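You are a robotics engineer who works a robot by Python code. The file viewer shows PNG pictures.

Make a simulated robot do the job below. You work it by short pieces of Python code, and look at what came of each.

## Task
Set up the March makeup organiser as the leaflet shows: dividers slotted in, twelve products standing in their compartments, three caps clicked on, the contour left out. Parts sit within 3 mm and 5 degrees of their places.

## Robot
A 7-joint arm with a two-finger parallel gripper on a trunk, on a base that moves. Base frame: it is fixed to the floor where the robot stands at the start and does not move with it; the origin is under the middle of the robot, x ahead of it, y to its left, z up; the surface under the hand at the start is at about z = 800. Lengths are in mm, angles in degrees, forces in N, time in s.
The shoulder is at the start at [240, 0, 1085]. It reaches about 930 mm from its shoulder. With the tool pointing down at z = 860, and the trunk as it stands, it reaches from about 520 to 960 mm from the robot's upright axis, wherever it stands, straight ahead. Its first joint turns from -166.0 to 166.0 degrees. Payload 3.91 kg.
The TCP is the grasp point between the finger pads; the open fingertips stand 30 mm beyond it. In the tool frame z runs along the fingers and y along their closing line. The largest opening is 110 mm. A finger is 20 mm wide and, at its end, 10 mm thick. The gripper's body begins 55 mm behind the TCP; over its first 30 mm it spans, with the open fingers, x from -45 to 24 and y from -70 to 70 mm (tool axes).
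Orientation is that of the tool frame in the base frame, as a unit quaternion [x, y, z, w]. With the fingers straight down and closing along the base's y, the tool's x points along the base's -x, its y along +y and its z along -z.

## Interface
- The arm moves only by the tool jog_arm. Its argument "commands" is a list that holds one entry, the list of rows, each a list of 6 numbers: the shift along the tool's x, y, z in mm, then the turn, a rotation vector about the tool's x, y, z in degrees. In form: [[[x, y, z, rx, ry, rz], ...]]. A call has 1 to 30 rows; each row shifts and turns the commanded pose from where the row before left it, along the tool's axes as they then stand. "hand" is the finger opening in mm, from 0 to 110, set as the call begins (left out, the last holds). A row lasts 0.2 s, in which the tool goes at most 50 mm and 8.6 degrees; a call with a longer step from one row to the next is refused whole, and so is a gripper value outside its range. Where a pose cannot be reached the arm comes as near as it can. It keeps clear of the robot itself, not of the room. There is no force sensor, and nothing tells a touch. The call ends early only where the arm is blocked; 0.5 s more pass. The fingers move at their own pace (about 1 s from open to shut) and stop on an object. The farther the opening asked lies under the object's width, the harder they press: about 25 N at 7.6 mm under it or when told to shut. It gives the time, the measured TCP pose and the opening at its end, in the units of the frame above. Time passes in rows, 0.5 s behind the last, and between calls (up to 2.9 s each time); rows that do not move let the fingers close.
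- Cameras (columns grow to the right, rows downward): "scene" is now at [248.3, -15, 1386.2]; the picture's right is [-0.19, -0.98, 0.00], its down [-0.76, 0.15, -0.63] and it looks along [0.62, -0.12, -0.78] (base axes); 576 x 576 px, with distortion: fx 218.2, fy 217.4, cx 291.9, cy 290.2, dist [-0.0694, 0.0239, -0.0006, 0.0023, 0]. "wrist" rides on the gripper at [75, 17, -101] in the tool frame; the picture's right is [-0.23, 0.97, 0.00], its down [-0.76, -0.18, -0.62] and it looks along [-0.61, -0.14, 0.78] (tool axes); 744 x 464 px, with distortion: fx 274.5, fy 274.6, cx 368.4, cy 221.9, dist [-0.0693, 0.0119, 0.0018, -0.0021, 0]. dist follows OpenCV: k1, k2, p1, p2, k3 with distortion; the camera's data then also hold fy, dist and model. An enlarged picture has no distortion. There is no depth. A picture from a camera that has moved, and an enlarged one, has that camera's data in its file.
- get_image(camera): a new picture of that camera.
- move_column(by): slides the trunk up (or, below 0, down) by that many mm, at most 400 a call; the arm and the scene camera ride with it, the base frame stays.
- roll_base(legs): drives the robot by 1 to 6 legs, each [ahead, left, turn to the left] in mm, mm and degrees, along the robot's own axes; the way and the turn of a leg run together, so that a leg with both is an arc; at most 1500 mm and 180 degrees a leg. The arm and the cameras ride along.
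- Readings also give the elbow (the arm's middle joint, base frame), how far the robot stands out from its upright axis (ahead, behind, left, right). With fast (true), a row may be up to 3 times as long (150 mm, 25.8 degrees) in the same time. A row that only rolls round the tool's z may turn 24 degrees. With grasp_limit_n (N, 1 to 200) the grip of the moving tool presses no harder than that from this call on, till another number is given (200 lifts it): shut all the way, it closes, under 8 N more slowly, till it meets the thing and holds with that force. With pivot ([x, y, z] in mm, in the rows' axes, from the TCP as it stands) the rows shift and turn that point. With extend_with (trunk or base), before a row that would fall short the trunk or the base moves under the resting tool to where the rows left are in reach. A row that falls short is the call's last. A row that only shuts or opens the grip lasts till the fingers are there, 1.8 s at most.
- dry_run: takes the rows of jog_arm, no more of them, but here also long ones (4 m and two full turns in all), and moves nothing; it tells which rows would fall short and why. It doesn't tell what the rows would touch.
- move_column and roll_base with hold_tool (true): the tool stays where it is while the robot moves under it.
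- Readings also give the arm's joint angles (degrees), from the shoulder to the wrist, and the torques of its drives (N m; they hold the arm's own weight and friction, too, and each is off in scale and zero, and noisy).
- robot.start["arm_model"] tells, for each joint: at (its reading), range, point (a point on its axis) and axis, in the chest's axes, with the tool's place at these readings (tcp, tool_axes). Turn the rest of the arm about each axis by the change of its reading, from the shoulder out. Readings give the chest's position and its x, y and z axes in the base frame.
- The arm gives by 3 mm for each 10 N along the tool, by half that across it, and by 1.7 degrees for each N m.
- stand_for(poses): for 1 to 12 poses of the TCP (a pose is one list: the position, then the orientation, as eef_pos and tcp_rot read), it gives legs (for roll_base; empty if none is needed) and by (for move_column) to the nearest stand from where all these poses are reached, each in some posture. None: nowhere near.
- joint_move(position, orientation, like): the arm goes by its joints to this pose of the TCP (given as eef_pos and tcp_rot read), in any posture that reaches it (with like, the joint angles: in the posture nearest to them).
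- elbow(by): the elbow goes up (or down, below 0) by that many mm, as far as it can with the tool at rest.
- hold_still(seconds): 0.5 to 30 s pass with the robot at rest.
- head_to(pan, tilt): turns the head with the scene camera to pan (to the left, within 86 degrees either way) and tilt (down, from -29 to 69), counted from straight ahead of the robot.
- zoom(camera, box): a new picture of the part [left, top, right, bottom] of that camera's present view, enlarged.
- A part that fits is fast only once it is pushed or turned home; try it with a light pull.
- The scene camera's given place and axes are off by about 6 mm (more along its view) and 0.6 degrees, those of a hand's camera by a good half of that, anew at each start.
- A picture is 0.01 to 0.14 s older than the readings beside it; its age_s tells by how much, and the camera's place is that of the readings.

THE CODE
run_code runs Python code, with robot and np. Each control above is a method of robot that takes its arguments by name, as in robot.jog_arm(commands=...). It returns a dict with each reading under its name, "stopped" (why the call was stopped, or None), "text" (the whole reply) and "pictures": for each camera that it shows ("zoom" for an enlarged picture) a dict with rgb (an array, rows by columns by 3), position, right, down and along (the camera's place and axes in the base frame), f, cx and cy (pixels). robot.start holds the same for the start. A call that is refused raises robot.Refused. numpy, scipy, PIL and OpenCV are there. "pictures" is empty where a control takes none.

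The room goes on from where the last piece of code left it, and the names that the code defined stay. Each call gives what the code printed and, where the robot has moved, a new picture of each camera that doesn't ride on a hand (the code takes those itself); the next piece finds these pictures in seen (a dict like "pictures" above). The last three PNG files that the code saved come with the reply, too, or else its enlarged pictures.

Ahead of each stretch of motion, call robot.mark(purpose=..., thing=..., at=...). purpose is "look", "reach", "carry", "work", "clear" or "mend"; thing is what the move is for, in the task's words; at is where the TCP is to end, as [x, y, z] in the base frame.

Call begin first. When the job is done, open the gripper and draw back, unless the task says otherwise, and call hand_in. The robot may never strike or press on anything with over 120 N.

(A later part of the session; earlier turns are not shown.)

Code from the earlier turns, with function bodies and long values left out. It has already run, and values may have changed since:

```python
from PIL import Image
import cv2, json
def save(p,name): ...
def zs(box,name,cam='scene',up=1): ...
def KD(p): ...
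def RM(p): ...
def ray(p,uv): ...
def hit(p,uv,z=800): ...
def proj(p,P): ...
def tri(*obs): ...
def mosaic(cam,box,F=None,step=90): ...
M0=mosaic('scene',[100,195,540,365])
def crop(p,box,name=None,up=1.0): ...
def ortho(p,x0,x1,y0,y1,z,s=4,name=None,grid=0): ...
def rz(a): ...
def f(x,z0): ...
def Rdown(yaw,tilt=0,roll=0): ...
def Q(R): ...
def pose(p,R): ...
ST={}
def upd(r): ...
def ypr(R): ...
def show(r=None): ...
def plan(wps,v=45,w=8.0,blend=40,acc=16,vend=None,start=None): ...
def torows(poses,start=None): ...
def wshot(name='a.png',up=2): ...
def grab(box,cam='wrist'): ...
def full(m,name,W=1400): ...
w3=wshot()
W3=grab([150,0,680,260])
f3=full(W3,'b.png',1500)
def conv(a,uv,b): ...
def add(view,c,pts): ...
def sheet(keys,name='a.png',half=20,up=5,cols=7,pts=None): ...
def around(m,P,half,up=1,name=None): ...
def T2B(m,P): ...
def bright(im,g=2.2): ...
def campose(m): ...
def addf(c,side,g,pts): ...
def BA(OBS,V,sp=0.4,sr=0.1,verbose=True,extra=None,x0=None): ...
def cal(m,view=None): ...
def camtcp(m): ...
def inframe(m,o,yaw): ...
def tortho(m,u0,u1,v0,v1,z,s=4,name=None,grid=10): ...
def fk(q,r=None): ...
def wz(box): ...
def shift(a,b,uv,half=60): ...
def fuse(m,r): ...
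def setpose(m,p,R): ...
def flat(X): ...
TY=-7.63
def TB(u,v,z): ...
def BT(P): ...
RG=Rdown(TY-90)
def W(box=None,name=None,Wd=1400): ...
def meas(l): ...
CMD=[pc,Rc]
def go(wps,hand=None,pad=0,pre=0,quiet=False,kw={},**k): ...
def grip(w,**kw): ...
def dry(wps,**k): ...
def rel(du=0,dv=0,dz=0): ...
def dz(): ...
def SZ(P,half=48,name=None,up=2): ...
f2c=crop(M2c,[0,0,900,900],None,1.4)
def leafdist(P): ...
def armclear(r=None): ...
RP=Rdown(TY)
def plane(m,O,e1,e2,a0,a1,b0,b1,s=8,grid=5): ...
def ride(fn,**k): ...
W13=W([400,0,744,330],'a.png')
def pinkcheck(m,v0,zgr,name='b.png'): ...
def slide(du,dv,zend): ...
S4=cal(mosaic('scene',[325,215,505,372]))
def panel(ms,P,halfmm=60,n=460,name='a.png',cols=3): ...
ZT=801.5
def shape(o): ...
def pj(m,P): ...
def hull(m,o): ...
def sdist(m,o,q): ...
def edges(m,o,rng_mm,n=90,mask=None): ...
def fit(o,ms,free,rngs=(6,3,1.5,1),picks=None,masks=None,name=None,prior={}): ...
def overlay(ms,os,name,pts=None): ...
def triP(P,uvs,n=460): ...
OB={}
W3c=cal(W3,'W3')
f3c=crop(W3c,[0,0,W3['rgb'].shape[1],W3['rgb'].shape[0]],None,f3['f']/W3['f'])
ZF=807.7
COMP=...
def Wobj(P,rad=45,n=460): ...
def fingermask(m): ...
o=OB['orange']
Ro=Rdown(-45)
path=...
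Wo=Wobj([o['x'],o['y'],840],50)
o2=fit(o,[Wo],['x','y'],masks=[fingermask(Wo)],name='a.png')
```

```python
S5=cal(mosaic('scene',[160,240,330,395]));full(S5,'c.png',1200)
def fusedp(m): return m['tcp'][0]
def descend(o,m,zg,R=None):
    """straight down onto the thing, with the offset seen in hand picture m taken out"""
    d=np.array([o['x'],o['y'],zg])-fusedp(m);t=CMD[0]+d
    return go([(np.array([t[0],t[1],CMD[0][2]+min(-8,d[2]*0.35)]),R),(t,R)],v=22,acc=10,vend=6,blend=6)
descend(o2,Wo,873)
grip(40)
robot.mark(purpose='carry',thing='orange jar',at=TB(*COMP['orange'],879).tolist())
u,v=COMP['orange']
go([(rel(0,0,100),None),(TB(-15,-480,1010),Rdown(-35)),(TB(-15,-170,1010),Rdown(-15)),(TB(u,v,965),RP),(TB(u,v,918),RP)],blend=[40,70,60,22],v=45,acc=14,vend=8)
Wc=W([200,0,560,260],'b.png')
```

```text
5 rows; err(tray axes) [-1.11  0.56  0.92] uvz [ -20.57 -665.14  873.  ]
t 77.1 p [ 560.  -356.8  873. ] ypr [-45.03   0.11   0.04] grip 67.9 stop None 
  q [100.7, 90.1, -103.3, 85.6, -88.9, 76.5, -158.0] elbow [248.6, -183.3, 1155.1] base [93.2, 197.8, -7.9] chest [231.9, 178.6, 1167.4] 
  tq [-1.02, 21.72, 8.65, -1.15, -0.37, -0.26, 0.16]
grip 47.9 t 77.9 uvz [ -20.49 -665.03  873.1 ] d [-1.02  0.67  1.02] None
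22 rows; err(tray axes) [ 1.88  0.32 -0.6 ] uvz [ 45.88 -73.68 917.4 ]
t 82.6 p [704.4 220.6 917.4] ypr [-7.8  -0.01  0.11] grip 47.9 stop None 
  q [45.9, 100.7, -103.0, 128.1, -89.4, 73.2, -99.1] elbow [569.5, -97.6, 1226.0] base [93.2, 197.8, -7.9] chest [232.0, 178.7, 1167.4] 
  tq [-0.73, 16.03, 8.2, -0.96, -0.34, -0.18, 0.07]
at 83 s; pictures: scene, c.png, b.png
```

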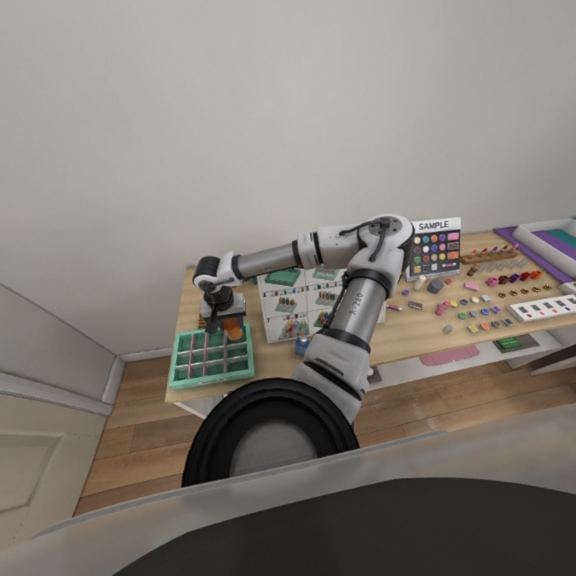

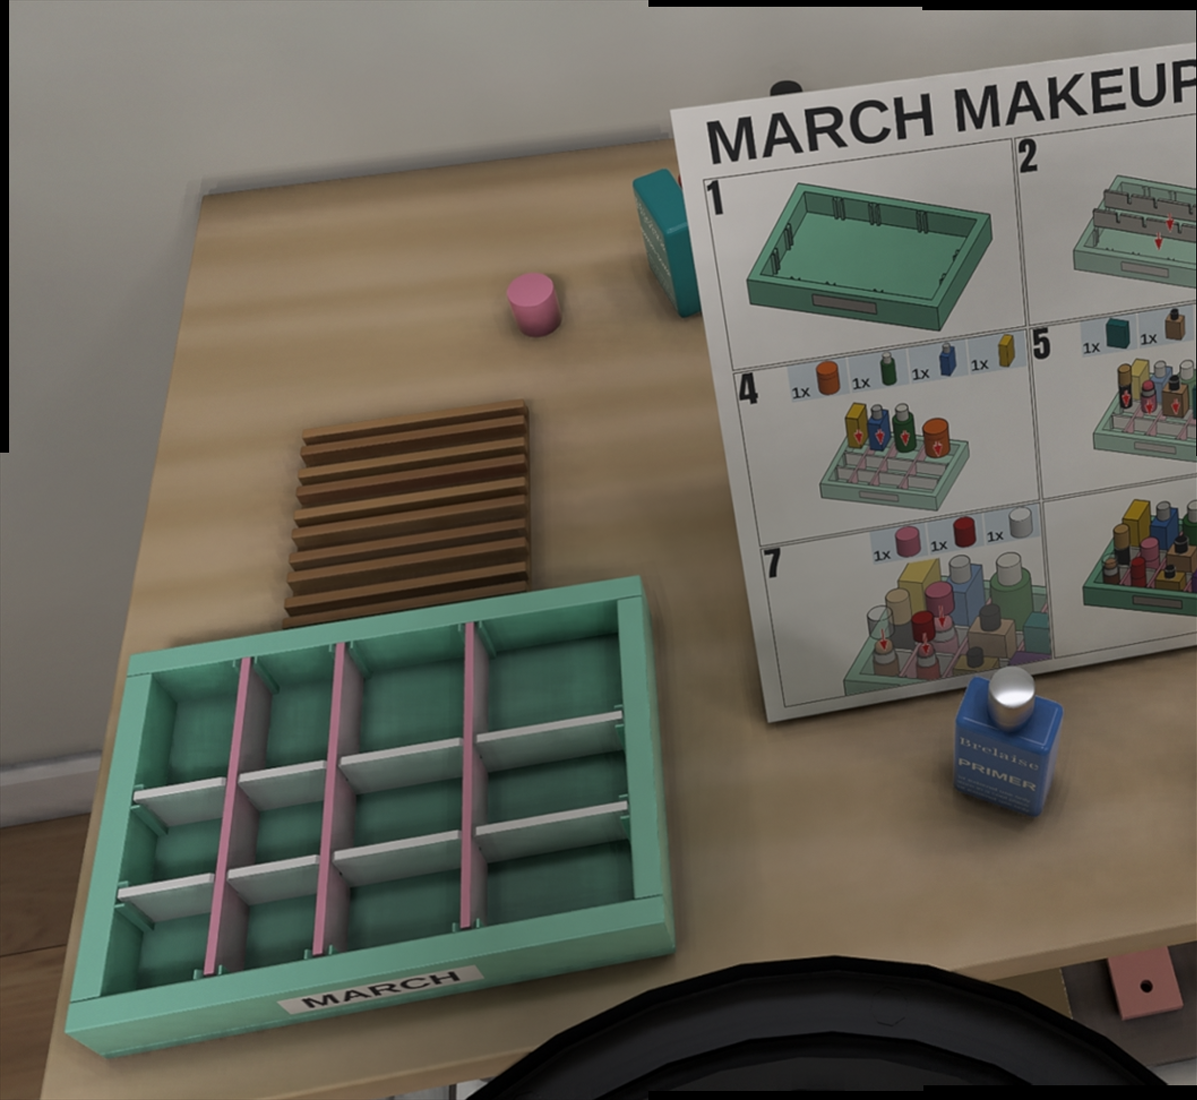

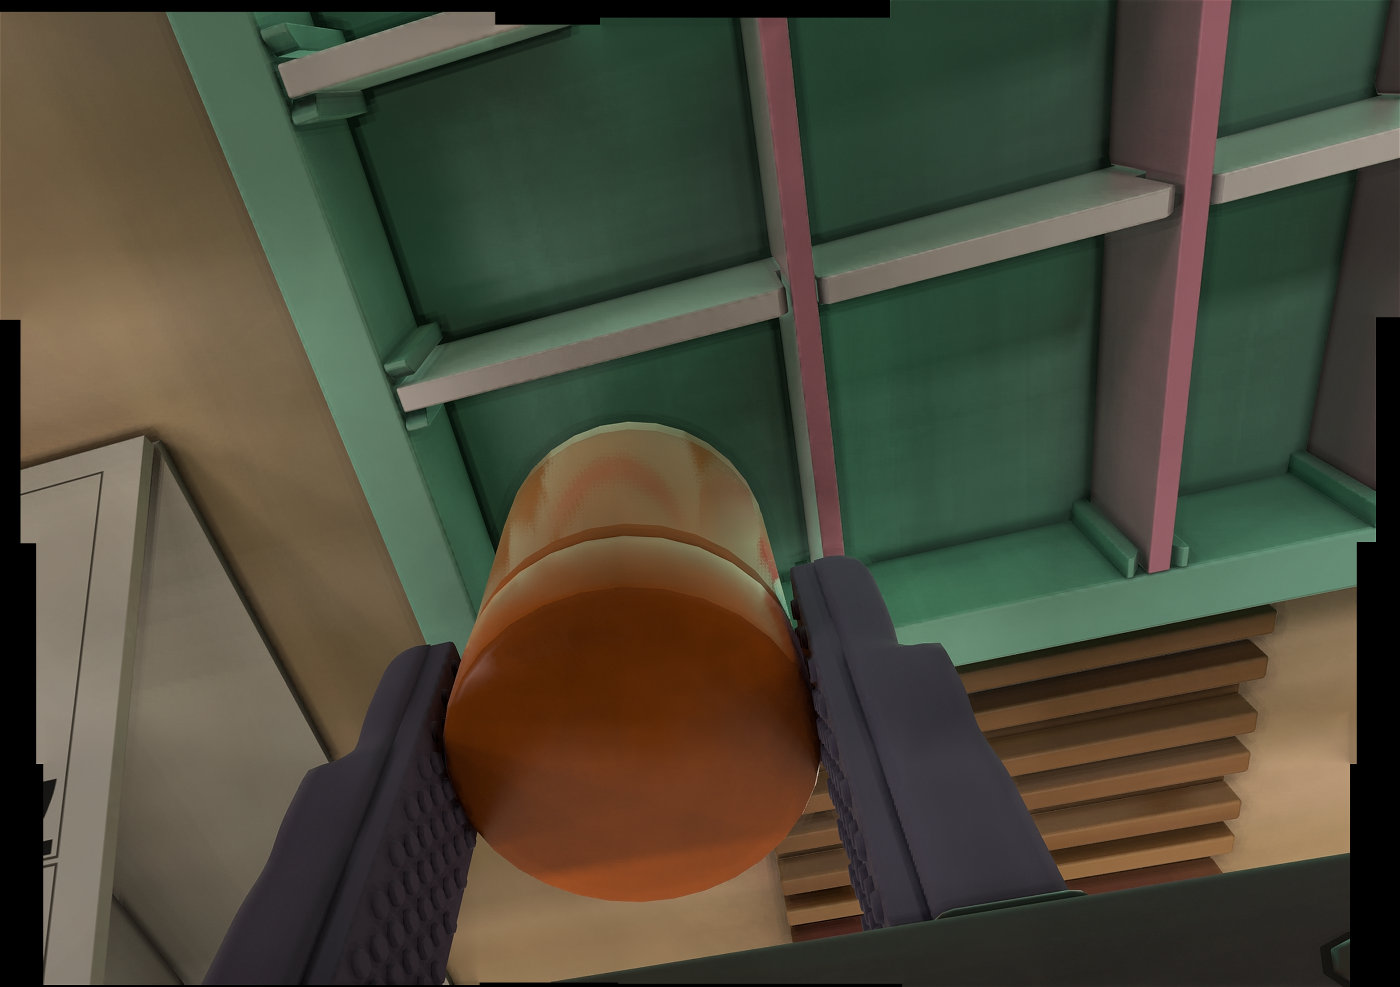

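```python
UE=[-86,-74,-33.85,-30.15,10.15,13.85,74,86];VE=[-120,-108,-39.85,-36.15,20.15,23.85,64.15,67.85,108,120]
def trayoff(m,name=None,z=839.6,rng=4,obj=None):
    s=6;im=tortho(m,-95,95,-128,128,z,s,grid=0);lab=cv2.GaussianBlur(cv2.cvtColor(im.astype(np.float32)/255,cv2.COLOR_RGB2Lab),(0,0),1)
    ok=cv2.erode((im.sum(-1)>10).astype(np.uint8),np.ones((9,9)))
    gu=np.minimum(np.linalg.norm(np.gradient(lab,axis=0),axis=-1),6)*ok;gv=np.minimum(np.linalg.norm(np.gradient(lab,axis=1),axis=-1),6)*ok
    us=95-np.arange(im.shape[0])/s;vs=128-np.arange(im.shape[1])/s
    pu=np.maximum(gu-gv,0)[:,np.abs(vs)<118].sum(1);pv=np.maximum(gv-gu,0)[np.abs(us)<84].sum(0)
    ds=np.arange(-rng,rng,0.05)
    su=[np.interp(np.array(UE)+d,us[::-1],pu[::-1]).sum() for d in ds];sv=[np.interp(np.array(VE)+d,vs[::-1],pv[::-1]).sum() for d in ds]
    du,dv=ds[np.argmax(su)],ds[np.argmax(sv)]
    if name:
        im=im.copy()
        for a in UE:cv2.line(im,(0,int(round((95-a-du)*s))),(im.shape[1],int(round((95-a-du)*s))),(255,255,0),1)
        for a in VE:cv2.line(im,(int(round((128-a-dv)*s)),0),(int(round((128-a-dv)*s)),im.shape[0]),(255,255,0),1)
        Image.fromarray(im).resize((1152,855),Image.LANCZOS).save(name)
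    return du,dv
def small(m,W_=900): return full(m,None,W_)
def inhand(o,m,zg,yaw=None,free=('x','y'),name='a.png',**k):
    p=fusedp(m);d=p[2]-zg;h=dict(o,x=p[0],y=p[1],z0=o['z0']+d,z1=o['z1']+d)
    if yaw is not None:h['yaw']=yaw
    ms=small(m);return fit(h,[ms],list(free),masks=[fingermask(ms)],name=name,rngs=(3,1.5,1),**k)
def placeerr(key,h,m,name='b.png'):
    du,dv=trayoff(m,name);b=BT([h['x'],h['y'],0]);e=np.array([COMP[key][0]+du-b[0],COMP[key][1]+dv-b[1]])
    print('tray off',round(du,2),round(dv,2),'thing',b[:2],'tcp',BT(fusedp(m)),'correction',e);return e
h=inhand(o2,Wc,873,free=('x','y','z1'));e=placeerr('orange',h,Wc)
print(trayoff(S5))
```

```text
{'x': 704.5, 'y': 220.1, 'z0': np.float64(846.0), 'z1': 912.8, 'r': 24.0} med 0.09
tray off -0.0 -0.15 thing [ 46.06 -74.16] tcp [ 45.75 -74.05 917.51] correction [-2.06  0.01]
(np.float64(-0.5500000000000123), np.float64(0.6499999999999835))
at 83 s; pictures: a.png, b.png
```

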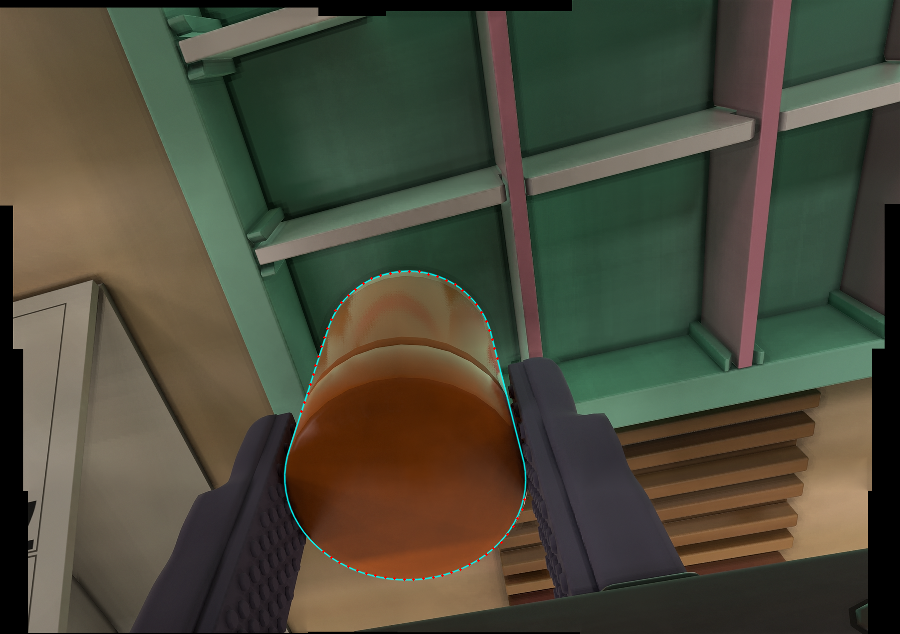

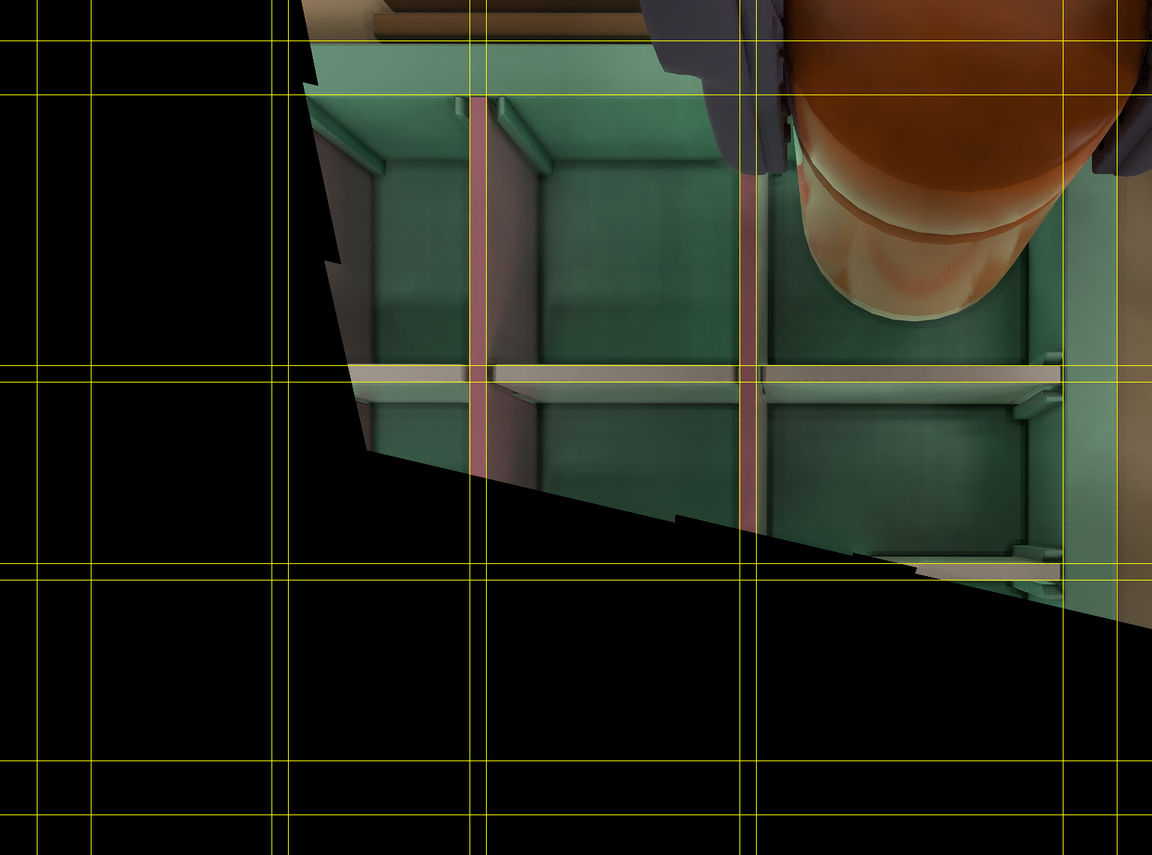

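```python
def setdown(key,h,e,over=0.5):
    d=ZF-over-h['z0']
    go([(rel(e[0],e[1],-7),None),(rel(e[0],e[1],d),None)],v=16,acc=8,vend=3.5,blend=5)
    m=W([230,40,490,202]);hh=dict(h);p=fusedp(m);hh.update(x=p[0],y=p[1],z1=h['z1']-h['z0']+ZF,z0=ZF)
    du,dv=trayoff(m,'b.png');b=BT(p);print('tray',du,dv,'tcp-in-tray',b-[du,dv,0],'dz',dz());return m
m=setdown('orange',h,e*0.9)
```

```text
6 rows; err(tray axes) [0.33 0.15 1.51] uvz [ 42.47 -73.84 880.7 ]
t 84.0 p [701.  220.9 880.7] ypr [-7.8   0.11  0.12] grip 47.9 stop None 
  q [44.7, 97.9, -108.1, 127.4, -94.8, 70.8, -97.9] elbow [578.3, -99.4, 1205.7] base [93.2, 197.8, -7.9] chest [231.6, 178.6, 1167.6] 
  tq [-0.65, 14.81, 6.07, -0.21, -0.23, -0.26, 0.12]
tray -0.6500000000000119 0.34999999999998455 tcp-in-tray [ 43.62 -74.57 880.57] dz 1.5135448961736984
at 84 s; pictures: scene, b.png
```

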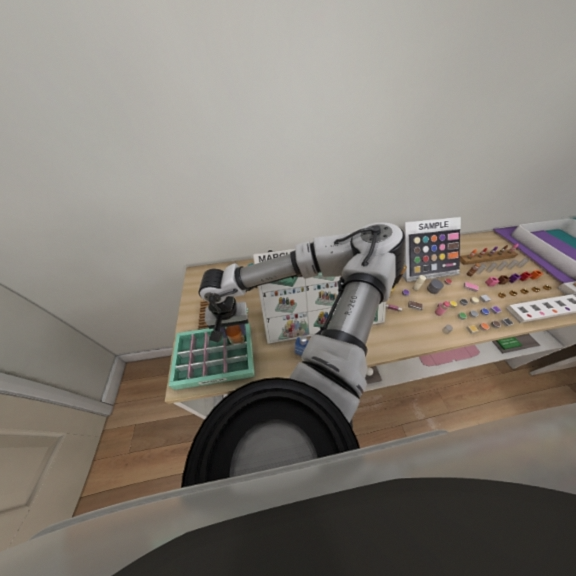

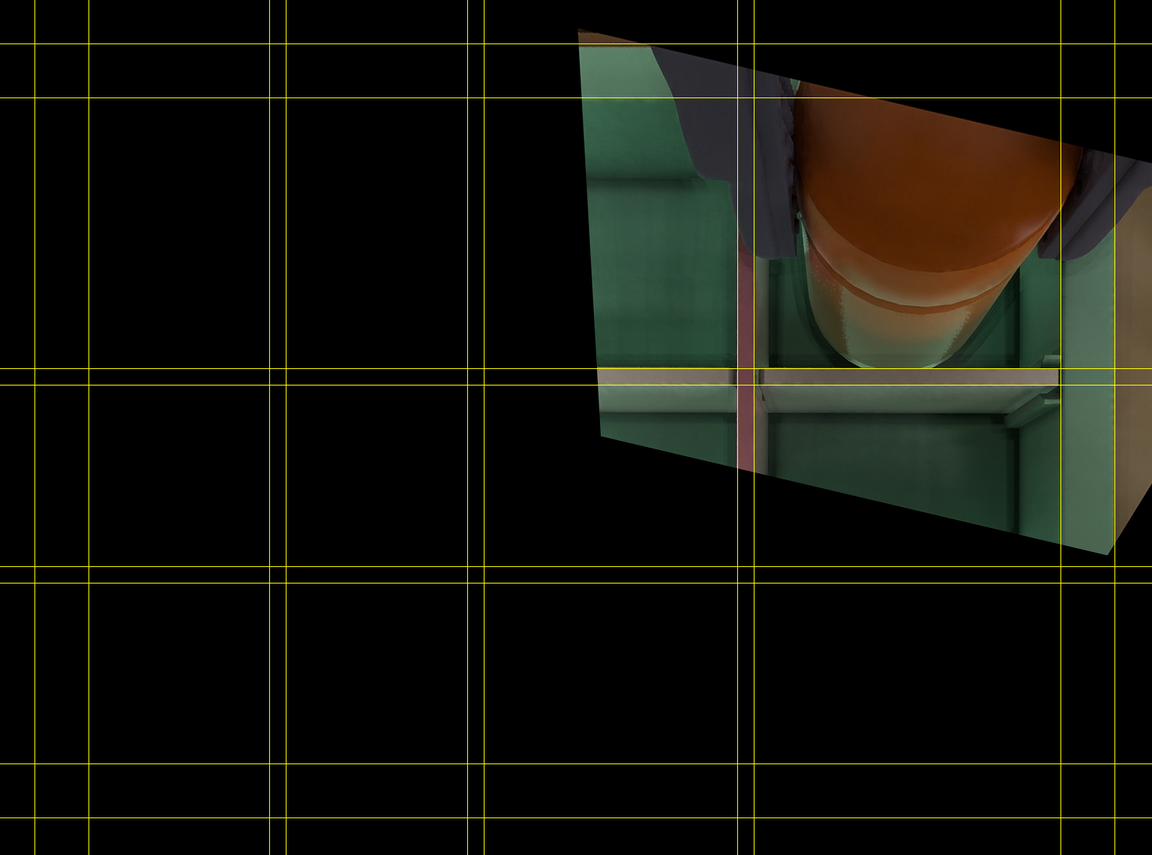

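```python
ZF=808.7
robot.mark(purpose='clear',thing='orange jar',at=TB(44,-74,930).tolist())
grip(64)
robot.mark(purpose='look',thing='green bottle behind the leaflet',at=[890.,120.,1120.])
go([(rel(0,0,60),None),([745,235,1085],RP),([890,120,1120],Rdown(-15))],blend=[25,50],v=45,acc=16);print(armclear())
WL=W();crop(WL,[0,0,744,464],'a.png',2);
```

```text
grip 64.0 t 85.1 uvz [ 43.55 -74.3  879.1 ] d [ 1.4  -0.31 -0.09] None
12 rows; err(tray axes) [1.63 0.62 1.6 ] uvz [ 244.83 -148.13 1121.6 ]
t 88.0 p [ 891.7  120.4 1121.6] ypr [-15.29  -0.11  -0.02] grip 64.0 stop None 
  q [40.6, 107.1, -85.2, 83.6, -73.4, 96.5, -127.8] elbow [585.6, -66.7, 1275.8] base [93.2, 197.8, -7.9] chest [232.0, 178.6, 1167.4] 
  tq [-0.23, 21.3, 8.74, -2.37, -0.22, -0.17, 0.16]
{'upper': np.float64(296.3102922924654), 'elbow': np.float64(257.10230927642385), 'fore': np.float64(249.59723772961487), 'hand': np.float64(98.23249399115652)}
at 88 s; pictures: scene, a.png
```

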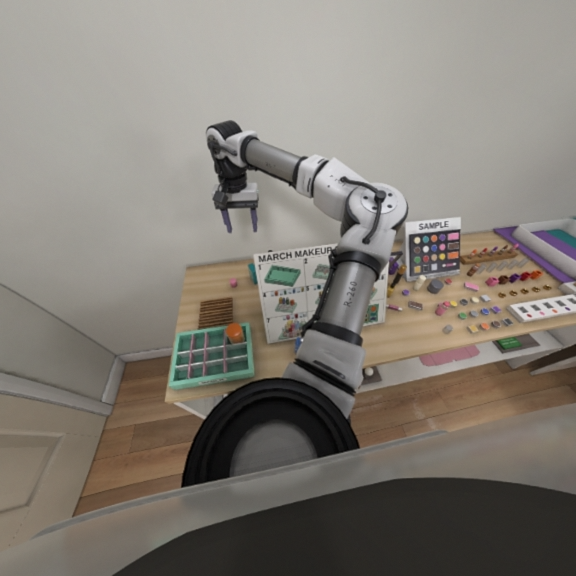

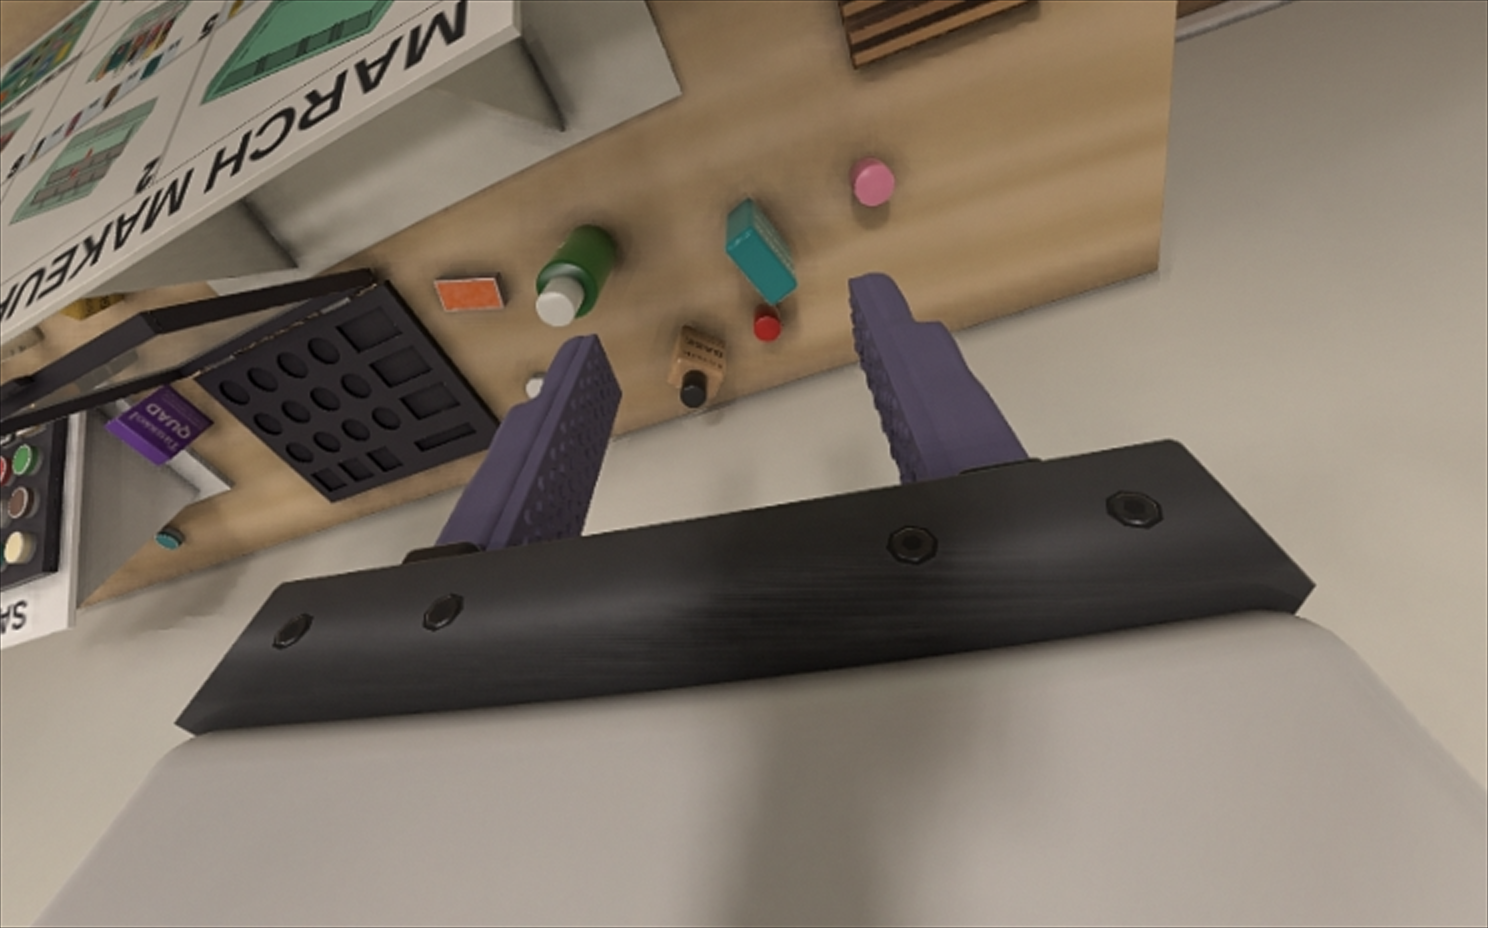

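```python
WLm=W([0,20,600,335]);print(WLm['rgb'].shape)
a=around(WLm,[950,-10,830],650,0.9,'a.png');b=around(WLm,[850,-400,830],750,0.8,'b.png')
for n,uv in dict(green=(590,250),white=(535,385),base=(703,345),redcap=(765,320),wallA=(1160,270),wallB=(620,437),palA=(385,283),palB=(332,500),palC=(195,378),foot=(680,92),pan=(470,292)).items():print(n,hit(WL,np.array(uv)/2,ZT))
ortho(WLm,700,1150,-650,300,ZT,1.5,'c.png',50);
```

```text
(2102, 3985, 3)
green [904.54 -13.67 801.5 ]
white [ 979.36 -133.85  801.5 ]
base [1017.32   20.95  801.5 ]
redcap [1021.54   78.22  801.5 ]
wallA [1129.62  383.68  801.5 ]
wallB [1065.21 -100.79  801.5 ]
palA [ 843.33 -177.03  801.5 ]
palB [ 984.05 -436.29  801.5 ]
palC [ 813.9  -416.11  801.5 ]
foot [847.22 103.49 801.5 ]
pan [ 884.11 -120.94  801.5 ]
at 88 s; pictures: a.png, b.png, c.png
```

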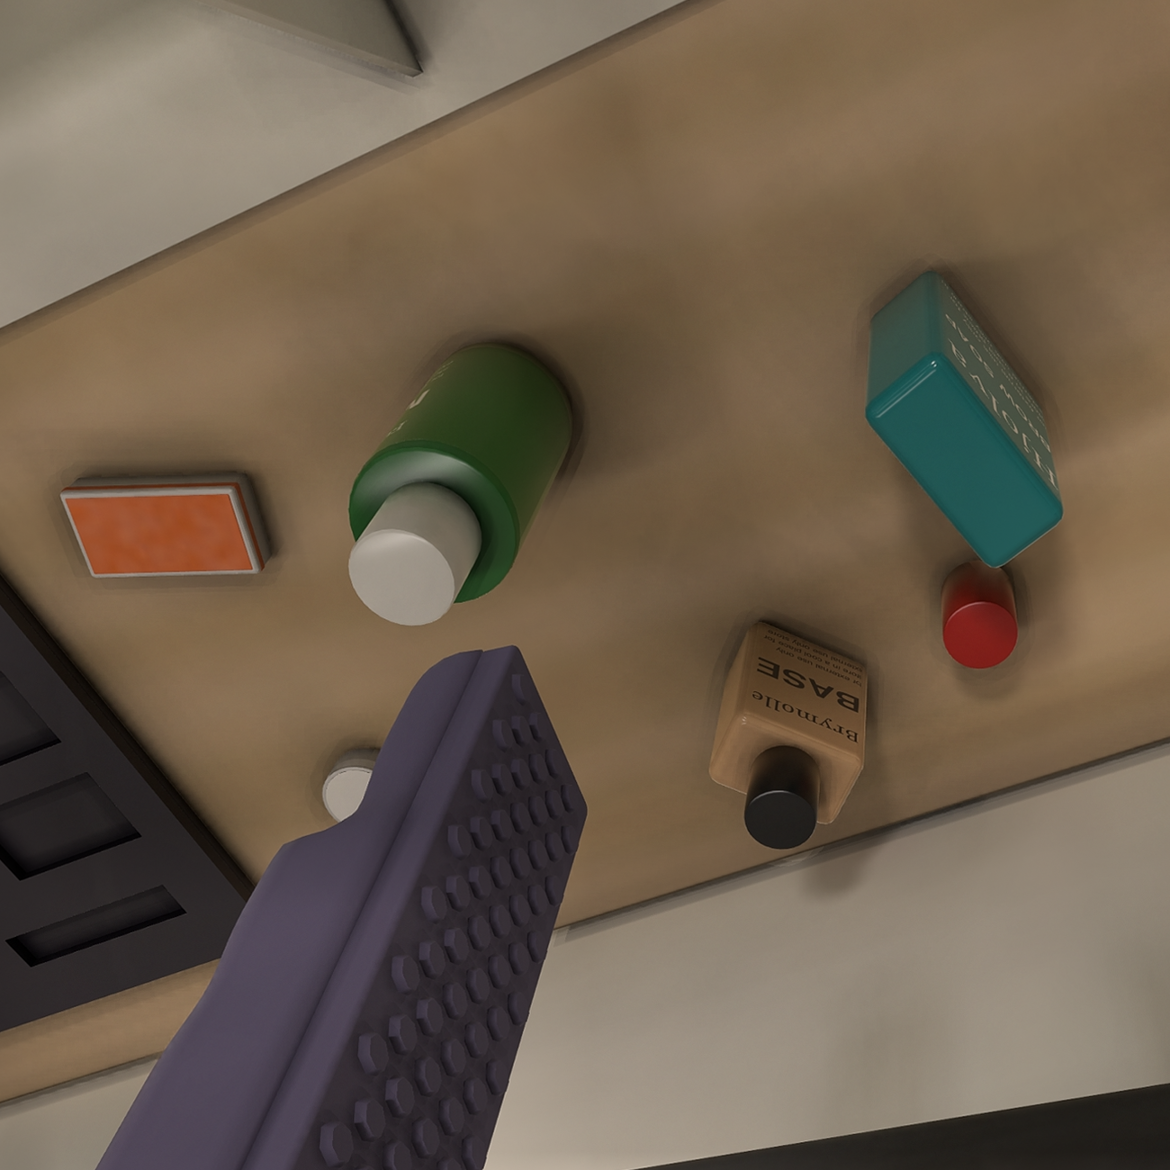

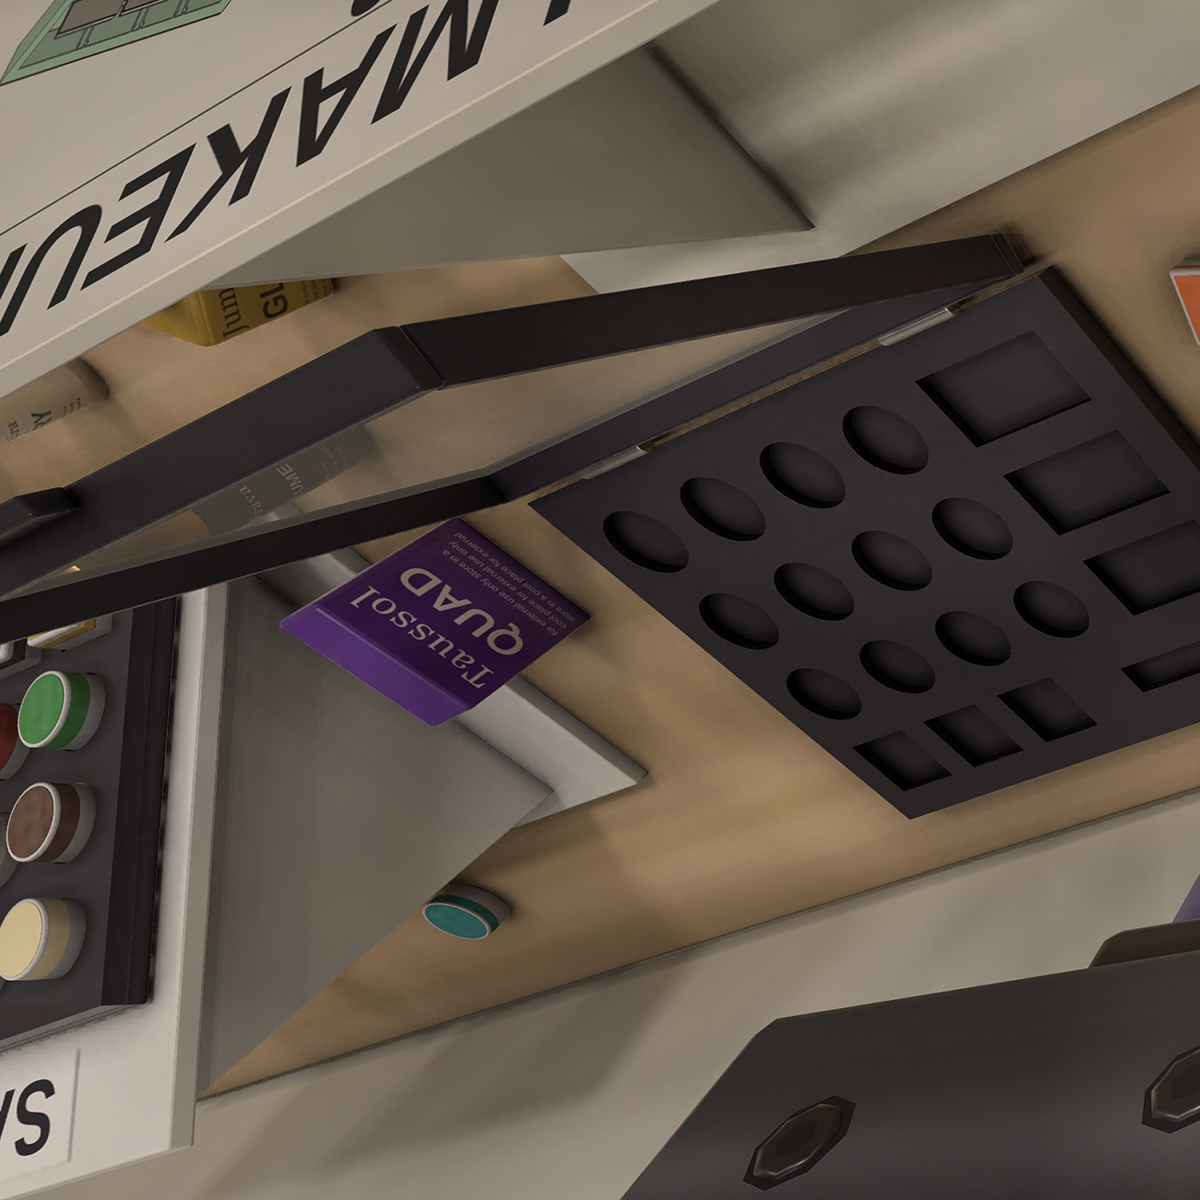

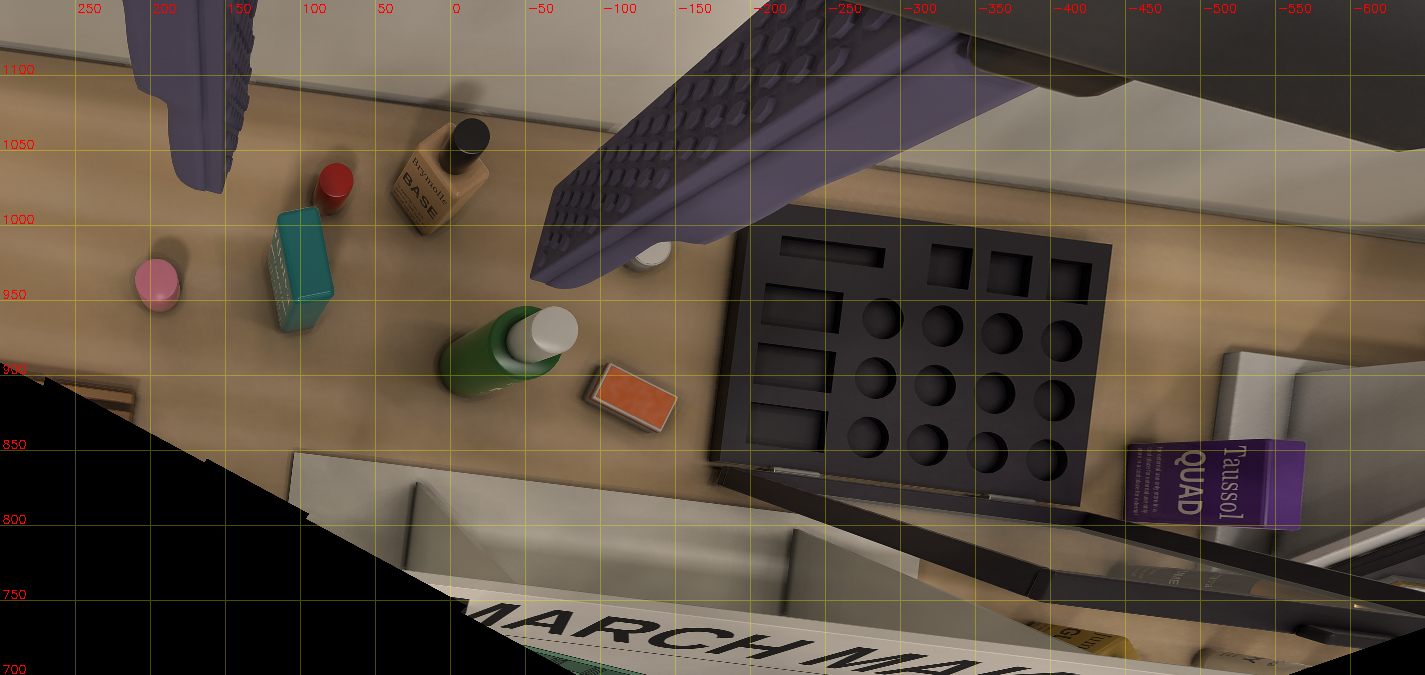

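```python
Pg=around(WLm,[904,-14,850],260,1.0);Pt=around(WLm,[955,105,835],260,1.0);Pb=around(WLm,[1017,21,835],260,1.0);Pr=around(WLm,[1021,78,815],130,2);Pp=around(WLm,[955,193,815],130,2)
def cv_(c,pts,src=a): return [conv(src,p,c) for p in pts]
OB['green']=fit(dict(x=904,y=-14,z0=ZT,z1=878,r=20),[Pg],['x','y','z1','r'],picks=[cv_(Pg,[(495,343),(545,365),(571,420),(548,495),(515,562),(480,597),(350,505),(375,450),(440,368)])],rngs=(1.5,1))
OB['gcap']=fit(dict(x=OB['green']['x'],y=OB['green']['y'],z0=OB['green']['z1'],z1=903,r=11.5),[Pg],['z1','r'],picks=[cv_(Pg,[(349,570),(375,613),(415,625),(450,603),(481,535),(430,482)])],rngs=(1,))
OB['teal']=fit(dict(x=955,y=105,z0=ZT,z1=875,a=24,b=52,yaw=-80,k=2.5),[Pt],['x','y','z1','a','b','yaw'],picks=[cv_(Pt,[(932,272),(900,295),(870,325),(867,410),(930,490),(997,566),(1030,543),(1062,512),(1053,460),(1040,410),(990,340)])],rngs=(1.5,1))
OB['base']=fit(dict(x=1017,y=21,z0=ZT,z1=860,a=26,b=41,yaw=-40,k=2.5),[Pb],['x','y','z1','a','b','yaw'],picks=[cv_(Pb,[(762,621),(810,640),(865,665),(865,760),(847,795),(830,822),(730,788),(710,770),(720,710),(745,645)])],rngs=(1.5,1))
OB['bcap']=fit(dict(x=OB['base']['x'],y=OB['base']['y'],z0=OB['base']['z1'],z1=885,r=9.5),[Pb],['z1','r'],picks=[cv_(Pb,[(745,815),(780,849),(816,820),(818,770),(785,746),(752,770)])],rngs=(1,))
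Pr3=around(W3c,[1021,78,815],130,2)
OB['rcap']=fit(dict(x=1021,y=78,z0=ZT,z1=828,r=11),[Pr],['x','y','z1','r'],picks=[cv_(Pr,[(943,635),(980,668),(1018,635),(1015,590),(943,595),(965,564)])],rngs=(1,))
OB['pcap']=fit(dict(x=955.5,y=193.5,z0=ZT,z1=827,r=13.5),[Pp,around(W13,[955,193,815],260,1),around(W3c,[955,193,815],260,1)],['x','y','z1','r'],name='b.png')
overlay([a],[OB[k] for k in('green','gcap','teal','base','bcap','rcap')],'a.png')
o=OB['green']
dry([([o['x'],o['y'],1110],RG),([o['x'],o['y'],890],RG)]);
```

```text
{'x': 905.6, 'y': -13.0, 'z0': 801.5, 'z1': 877.9, 'r': 20.0} med 0.08
{'x': 905.6, 'y': -13.0, 'z0': 877.9, 'z1': 906.8, 'r': 11.8} med 0.16
{'x': 954.1, 'y': 106.6, 'z0': 801.5, 'z1': 878.2, 'a': 22.7, 'b': 50.5, 'yaw': -78.9, 'k': 2.5} med 0.09
{'x': 1014.5, 'y': 19.2, 'z0': 801.5, 'z1': 860.8, 'a': 25.1, 'b': 39.4, 'yaw': -53.9, 'k': 2.5} med 0.04
{'x': 1014.5, 'y': 19.2, 'z0': 860.8, 'z1': 884.8, 'r': 9.5} med 0.13
{'x': 1017.3, 'y': 81.2, 'z0': 801.5, 'z1': 828.4, 'r': 10.9} med 0.06
{'x': 955.4, 'y': 193.5, 'z0': 801.5, 'z1': 826.3, 'r': 13.5} med 0.15
18 1 every row is in reach
at 88 s; pictures: scene, b.png, a.png
```

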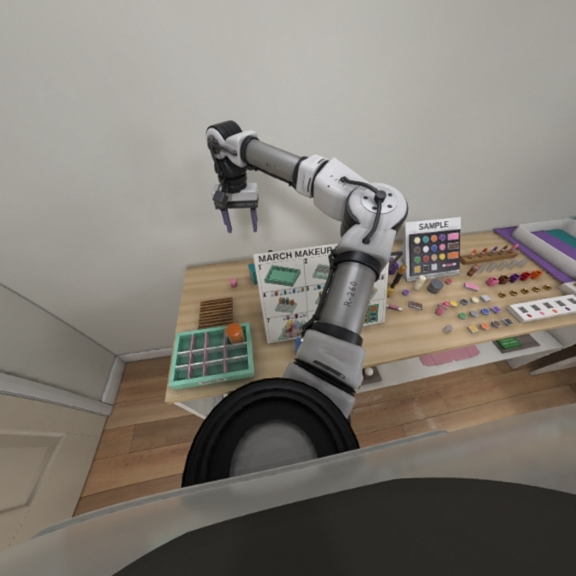

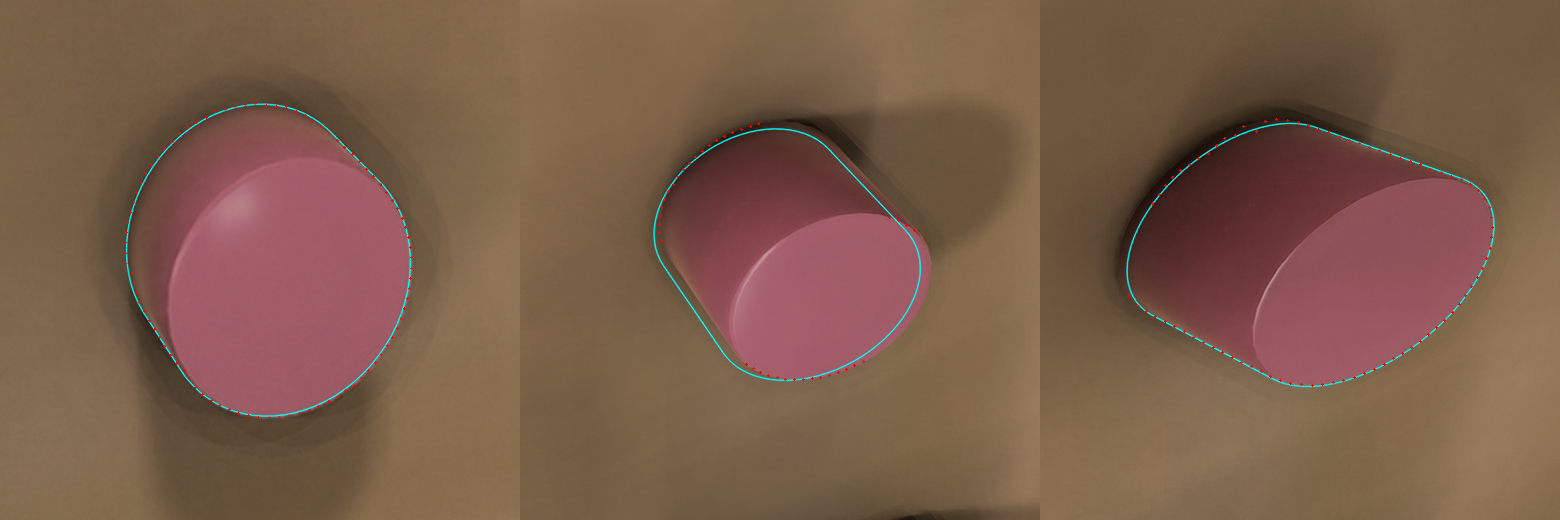

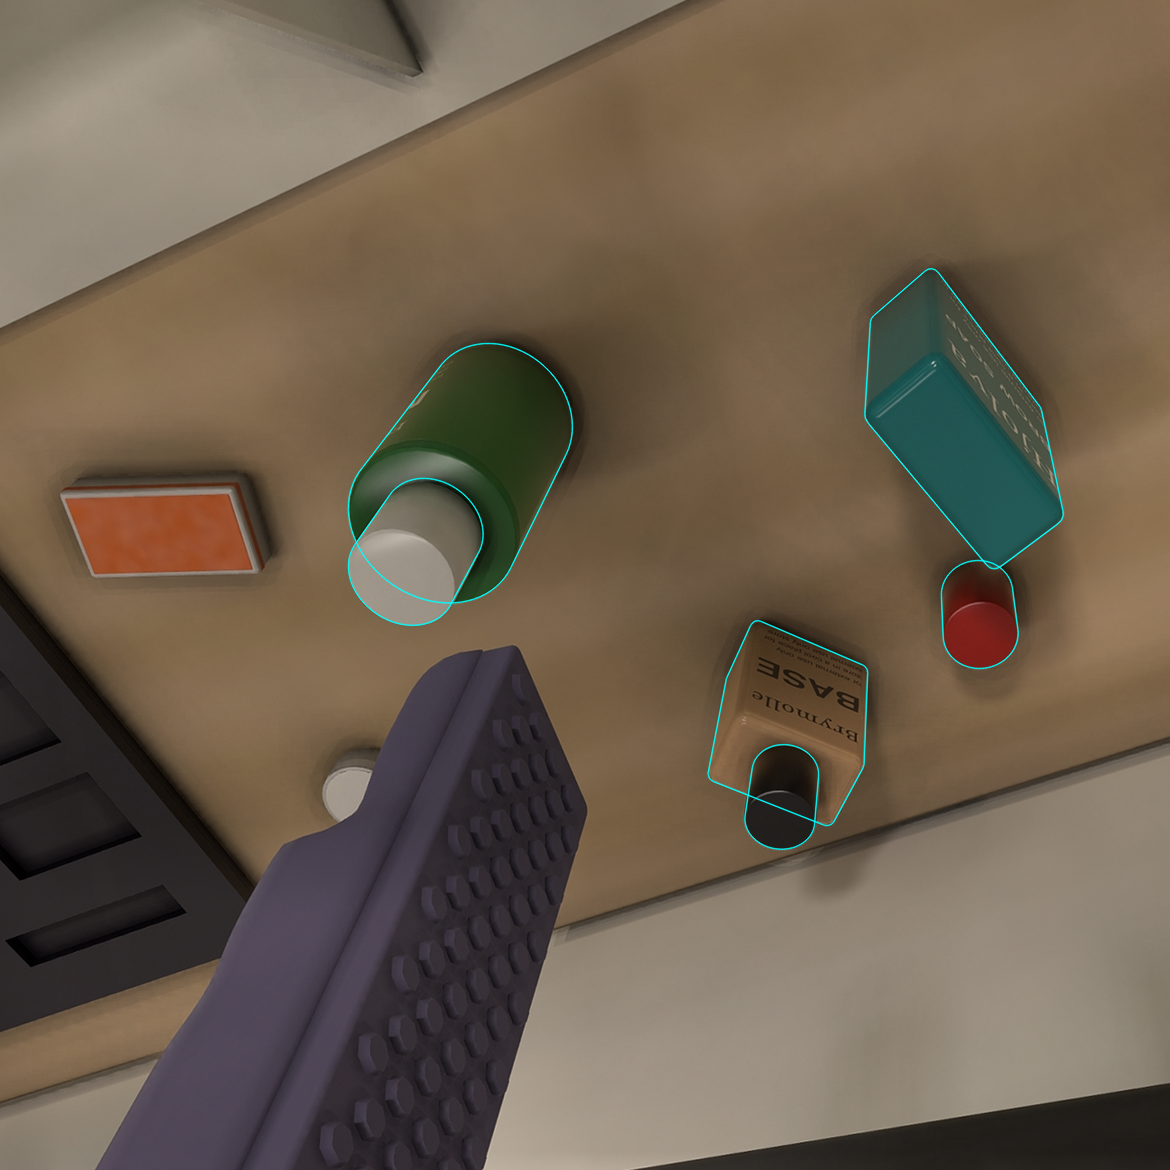

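```python
robot.mark(purpose='reach',thing='green bottle',at=[o['x'],o['y'],888.0])
go([([o['x']+8,o['y']+5,1095],Rdown(TY-82)),([o['x']+3,o['y'],1020],RG),([o['x'],o['y'],965],RG)],blend=[30,20],v=42,w=8.3,acc=16,vend=10);print(armclear())
Wg=Wobj([o['x'],o['y'],850],62);wshot('b.png')
o2=fit(o,[Wg],['x','y'],masks=[fingermask(Wg)],name='a.png',rngs=(3,1.5,1))
sz=SZ(ST['p']+[-40,0,170],50,'c.png',2)
```

```text
16 rows; err(tray axes) [1.45 0.63 2.2 ] uvz [ 277.75 -277.9   967.2 ]
t 91.6 p [907.1 -12.6 967.2] ypr [-97.7    0.08   0.09] grip 64.0 stop None 
  q [47.8, 99.9, -101.4, 78.5, -77.9, 81.0, -61.3] elbow [561.0, -107.5, 1220.1] base [93.2, 197.8, -7.9] chest [233.3, 180.0, 1165.5] 
  tq [-0.34, 23.14, 8.07, -2.02, -0.35, -0.19, 0.11]
{'upper': np.float64(273.86719588326594), 'elbow': np.float64(181.71006217566136), 'fore': np.float64(127.07262700374704), 'hand': np.float64(108.49688801421783)}
{'x': 906.3, 'y': -12.3, 'z0': 801.5, 'z1': 877.9, 'r': 20.0} med 0.06
at 92 s; pictures: scene, b.png, a.png, c.png
```

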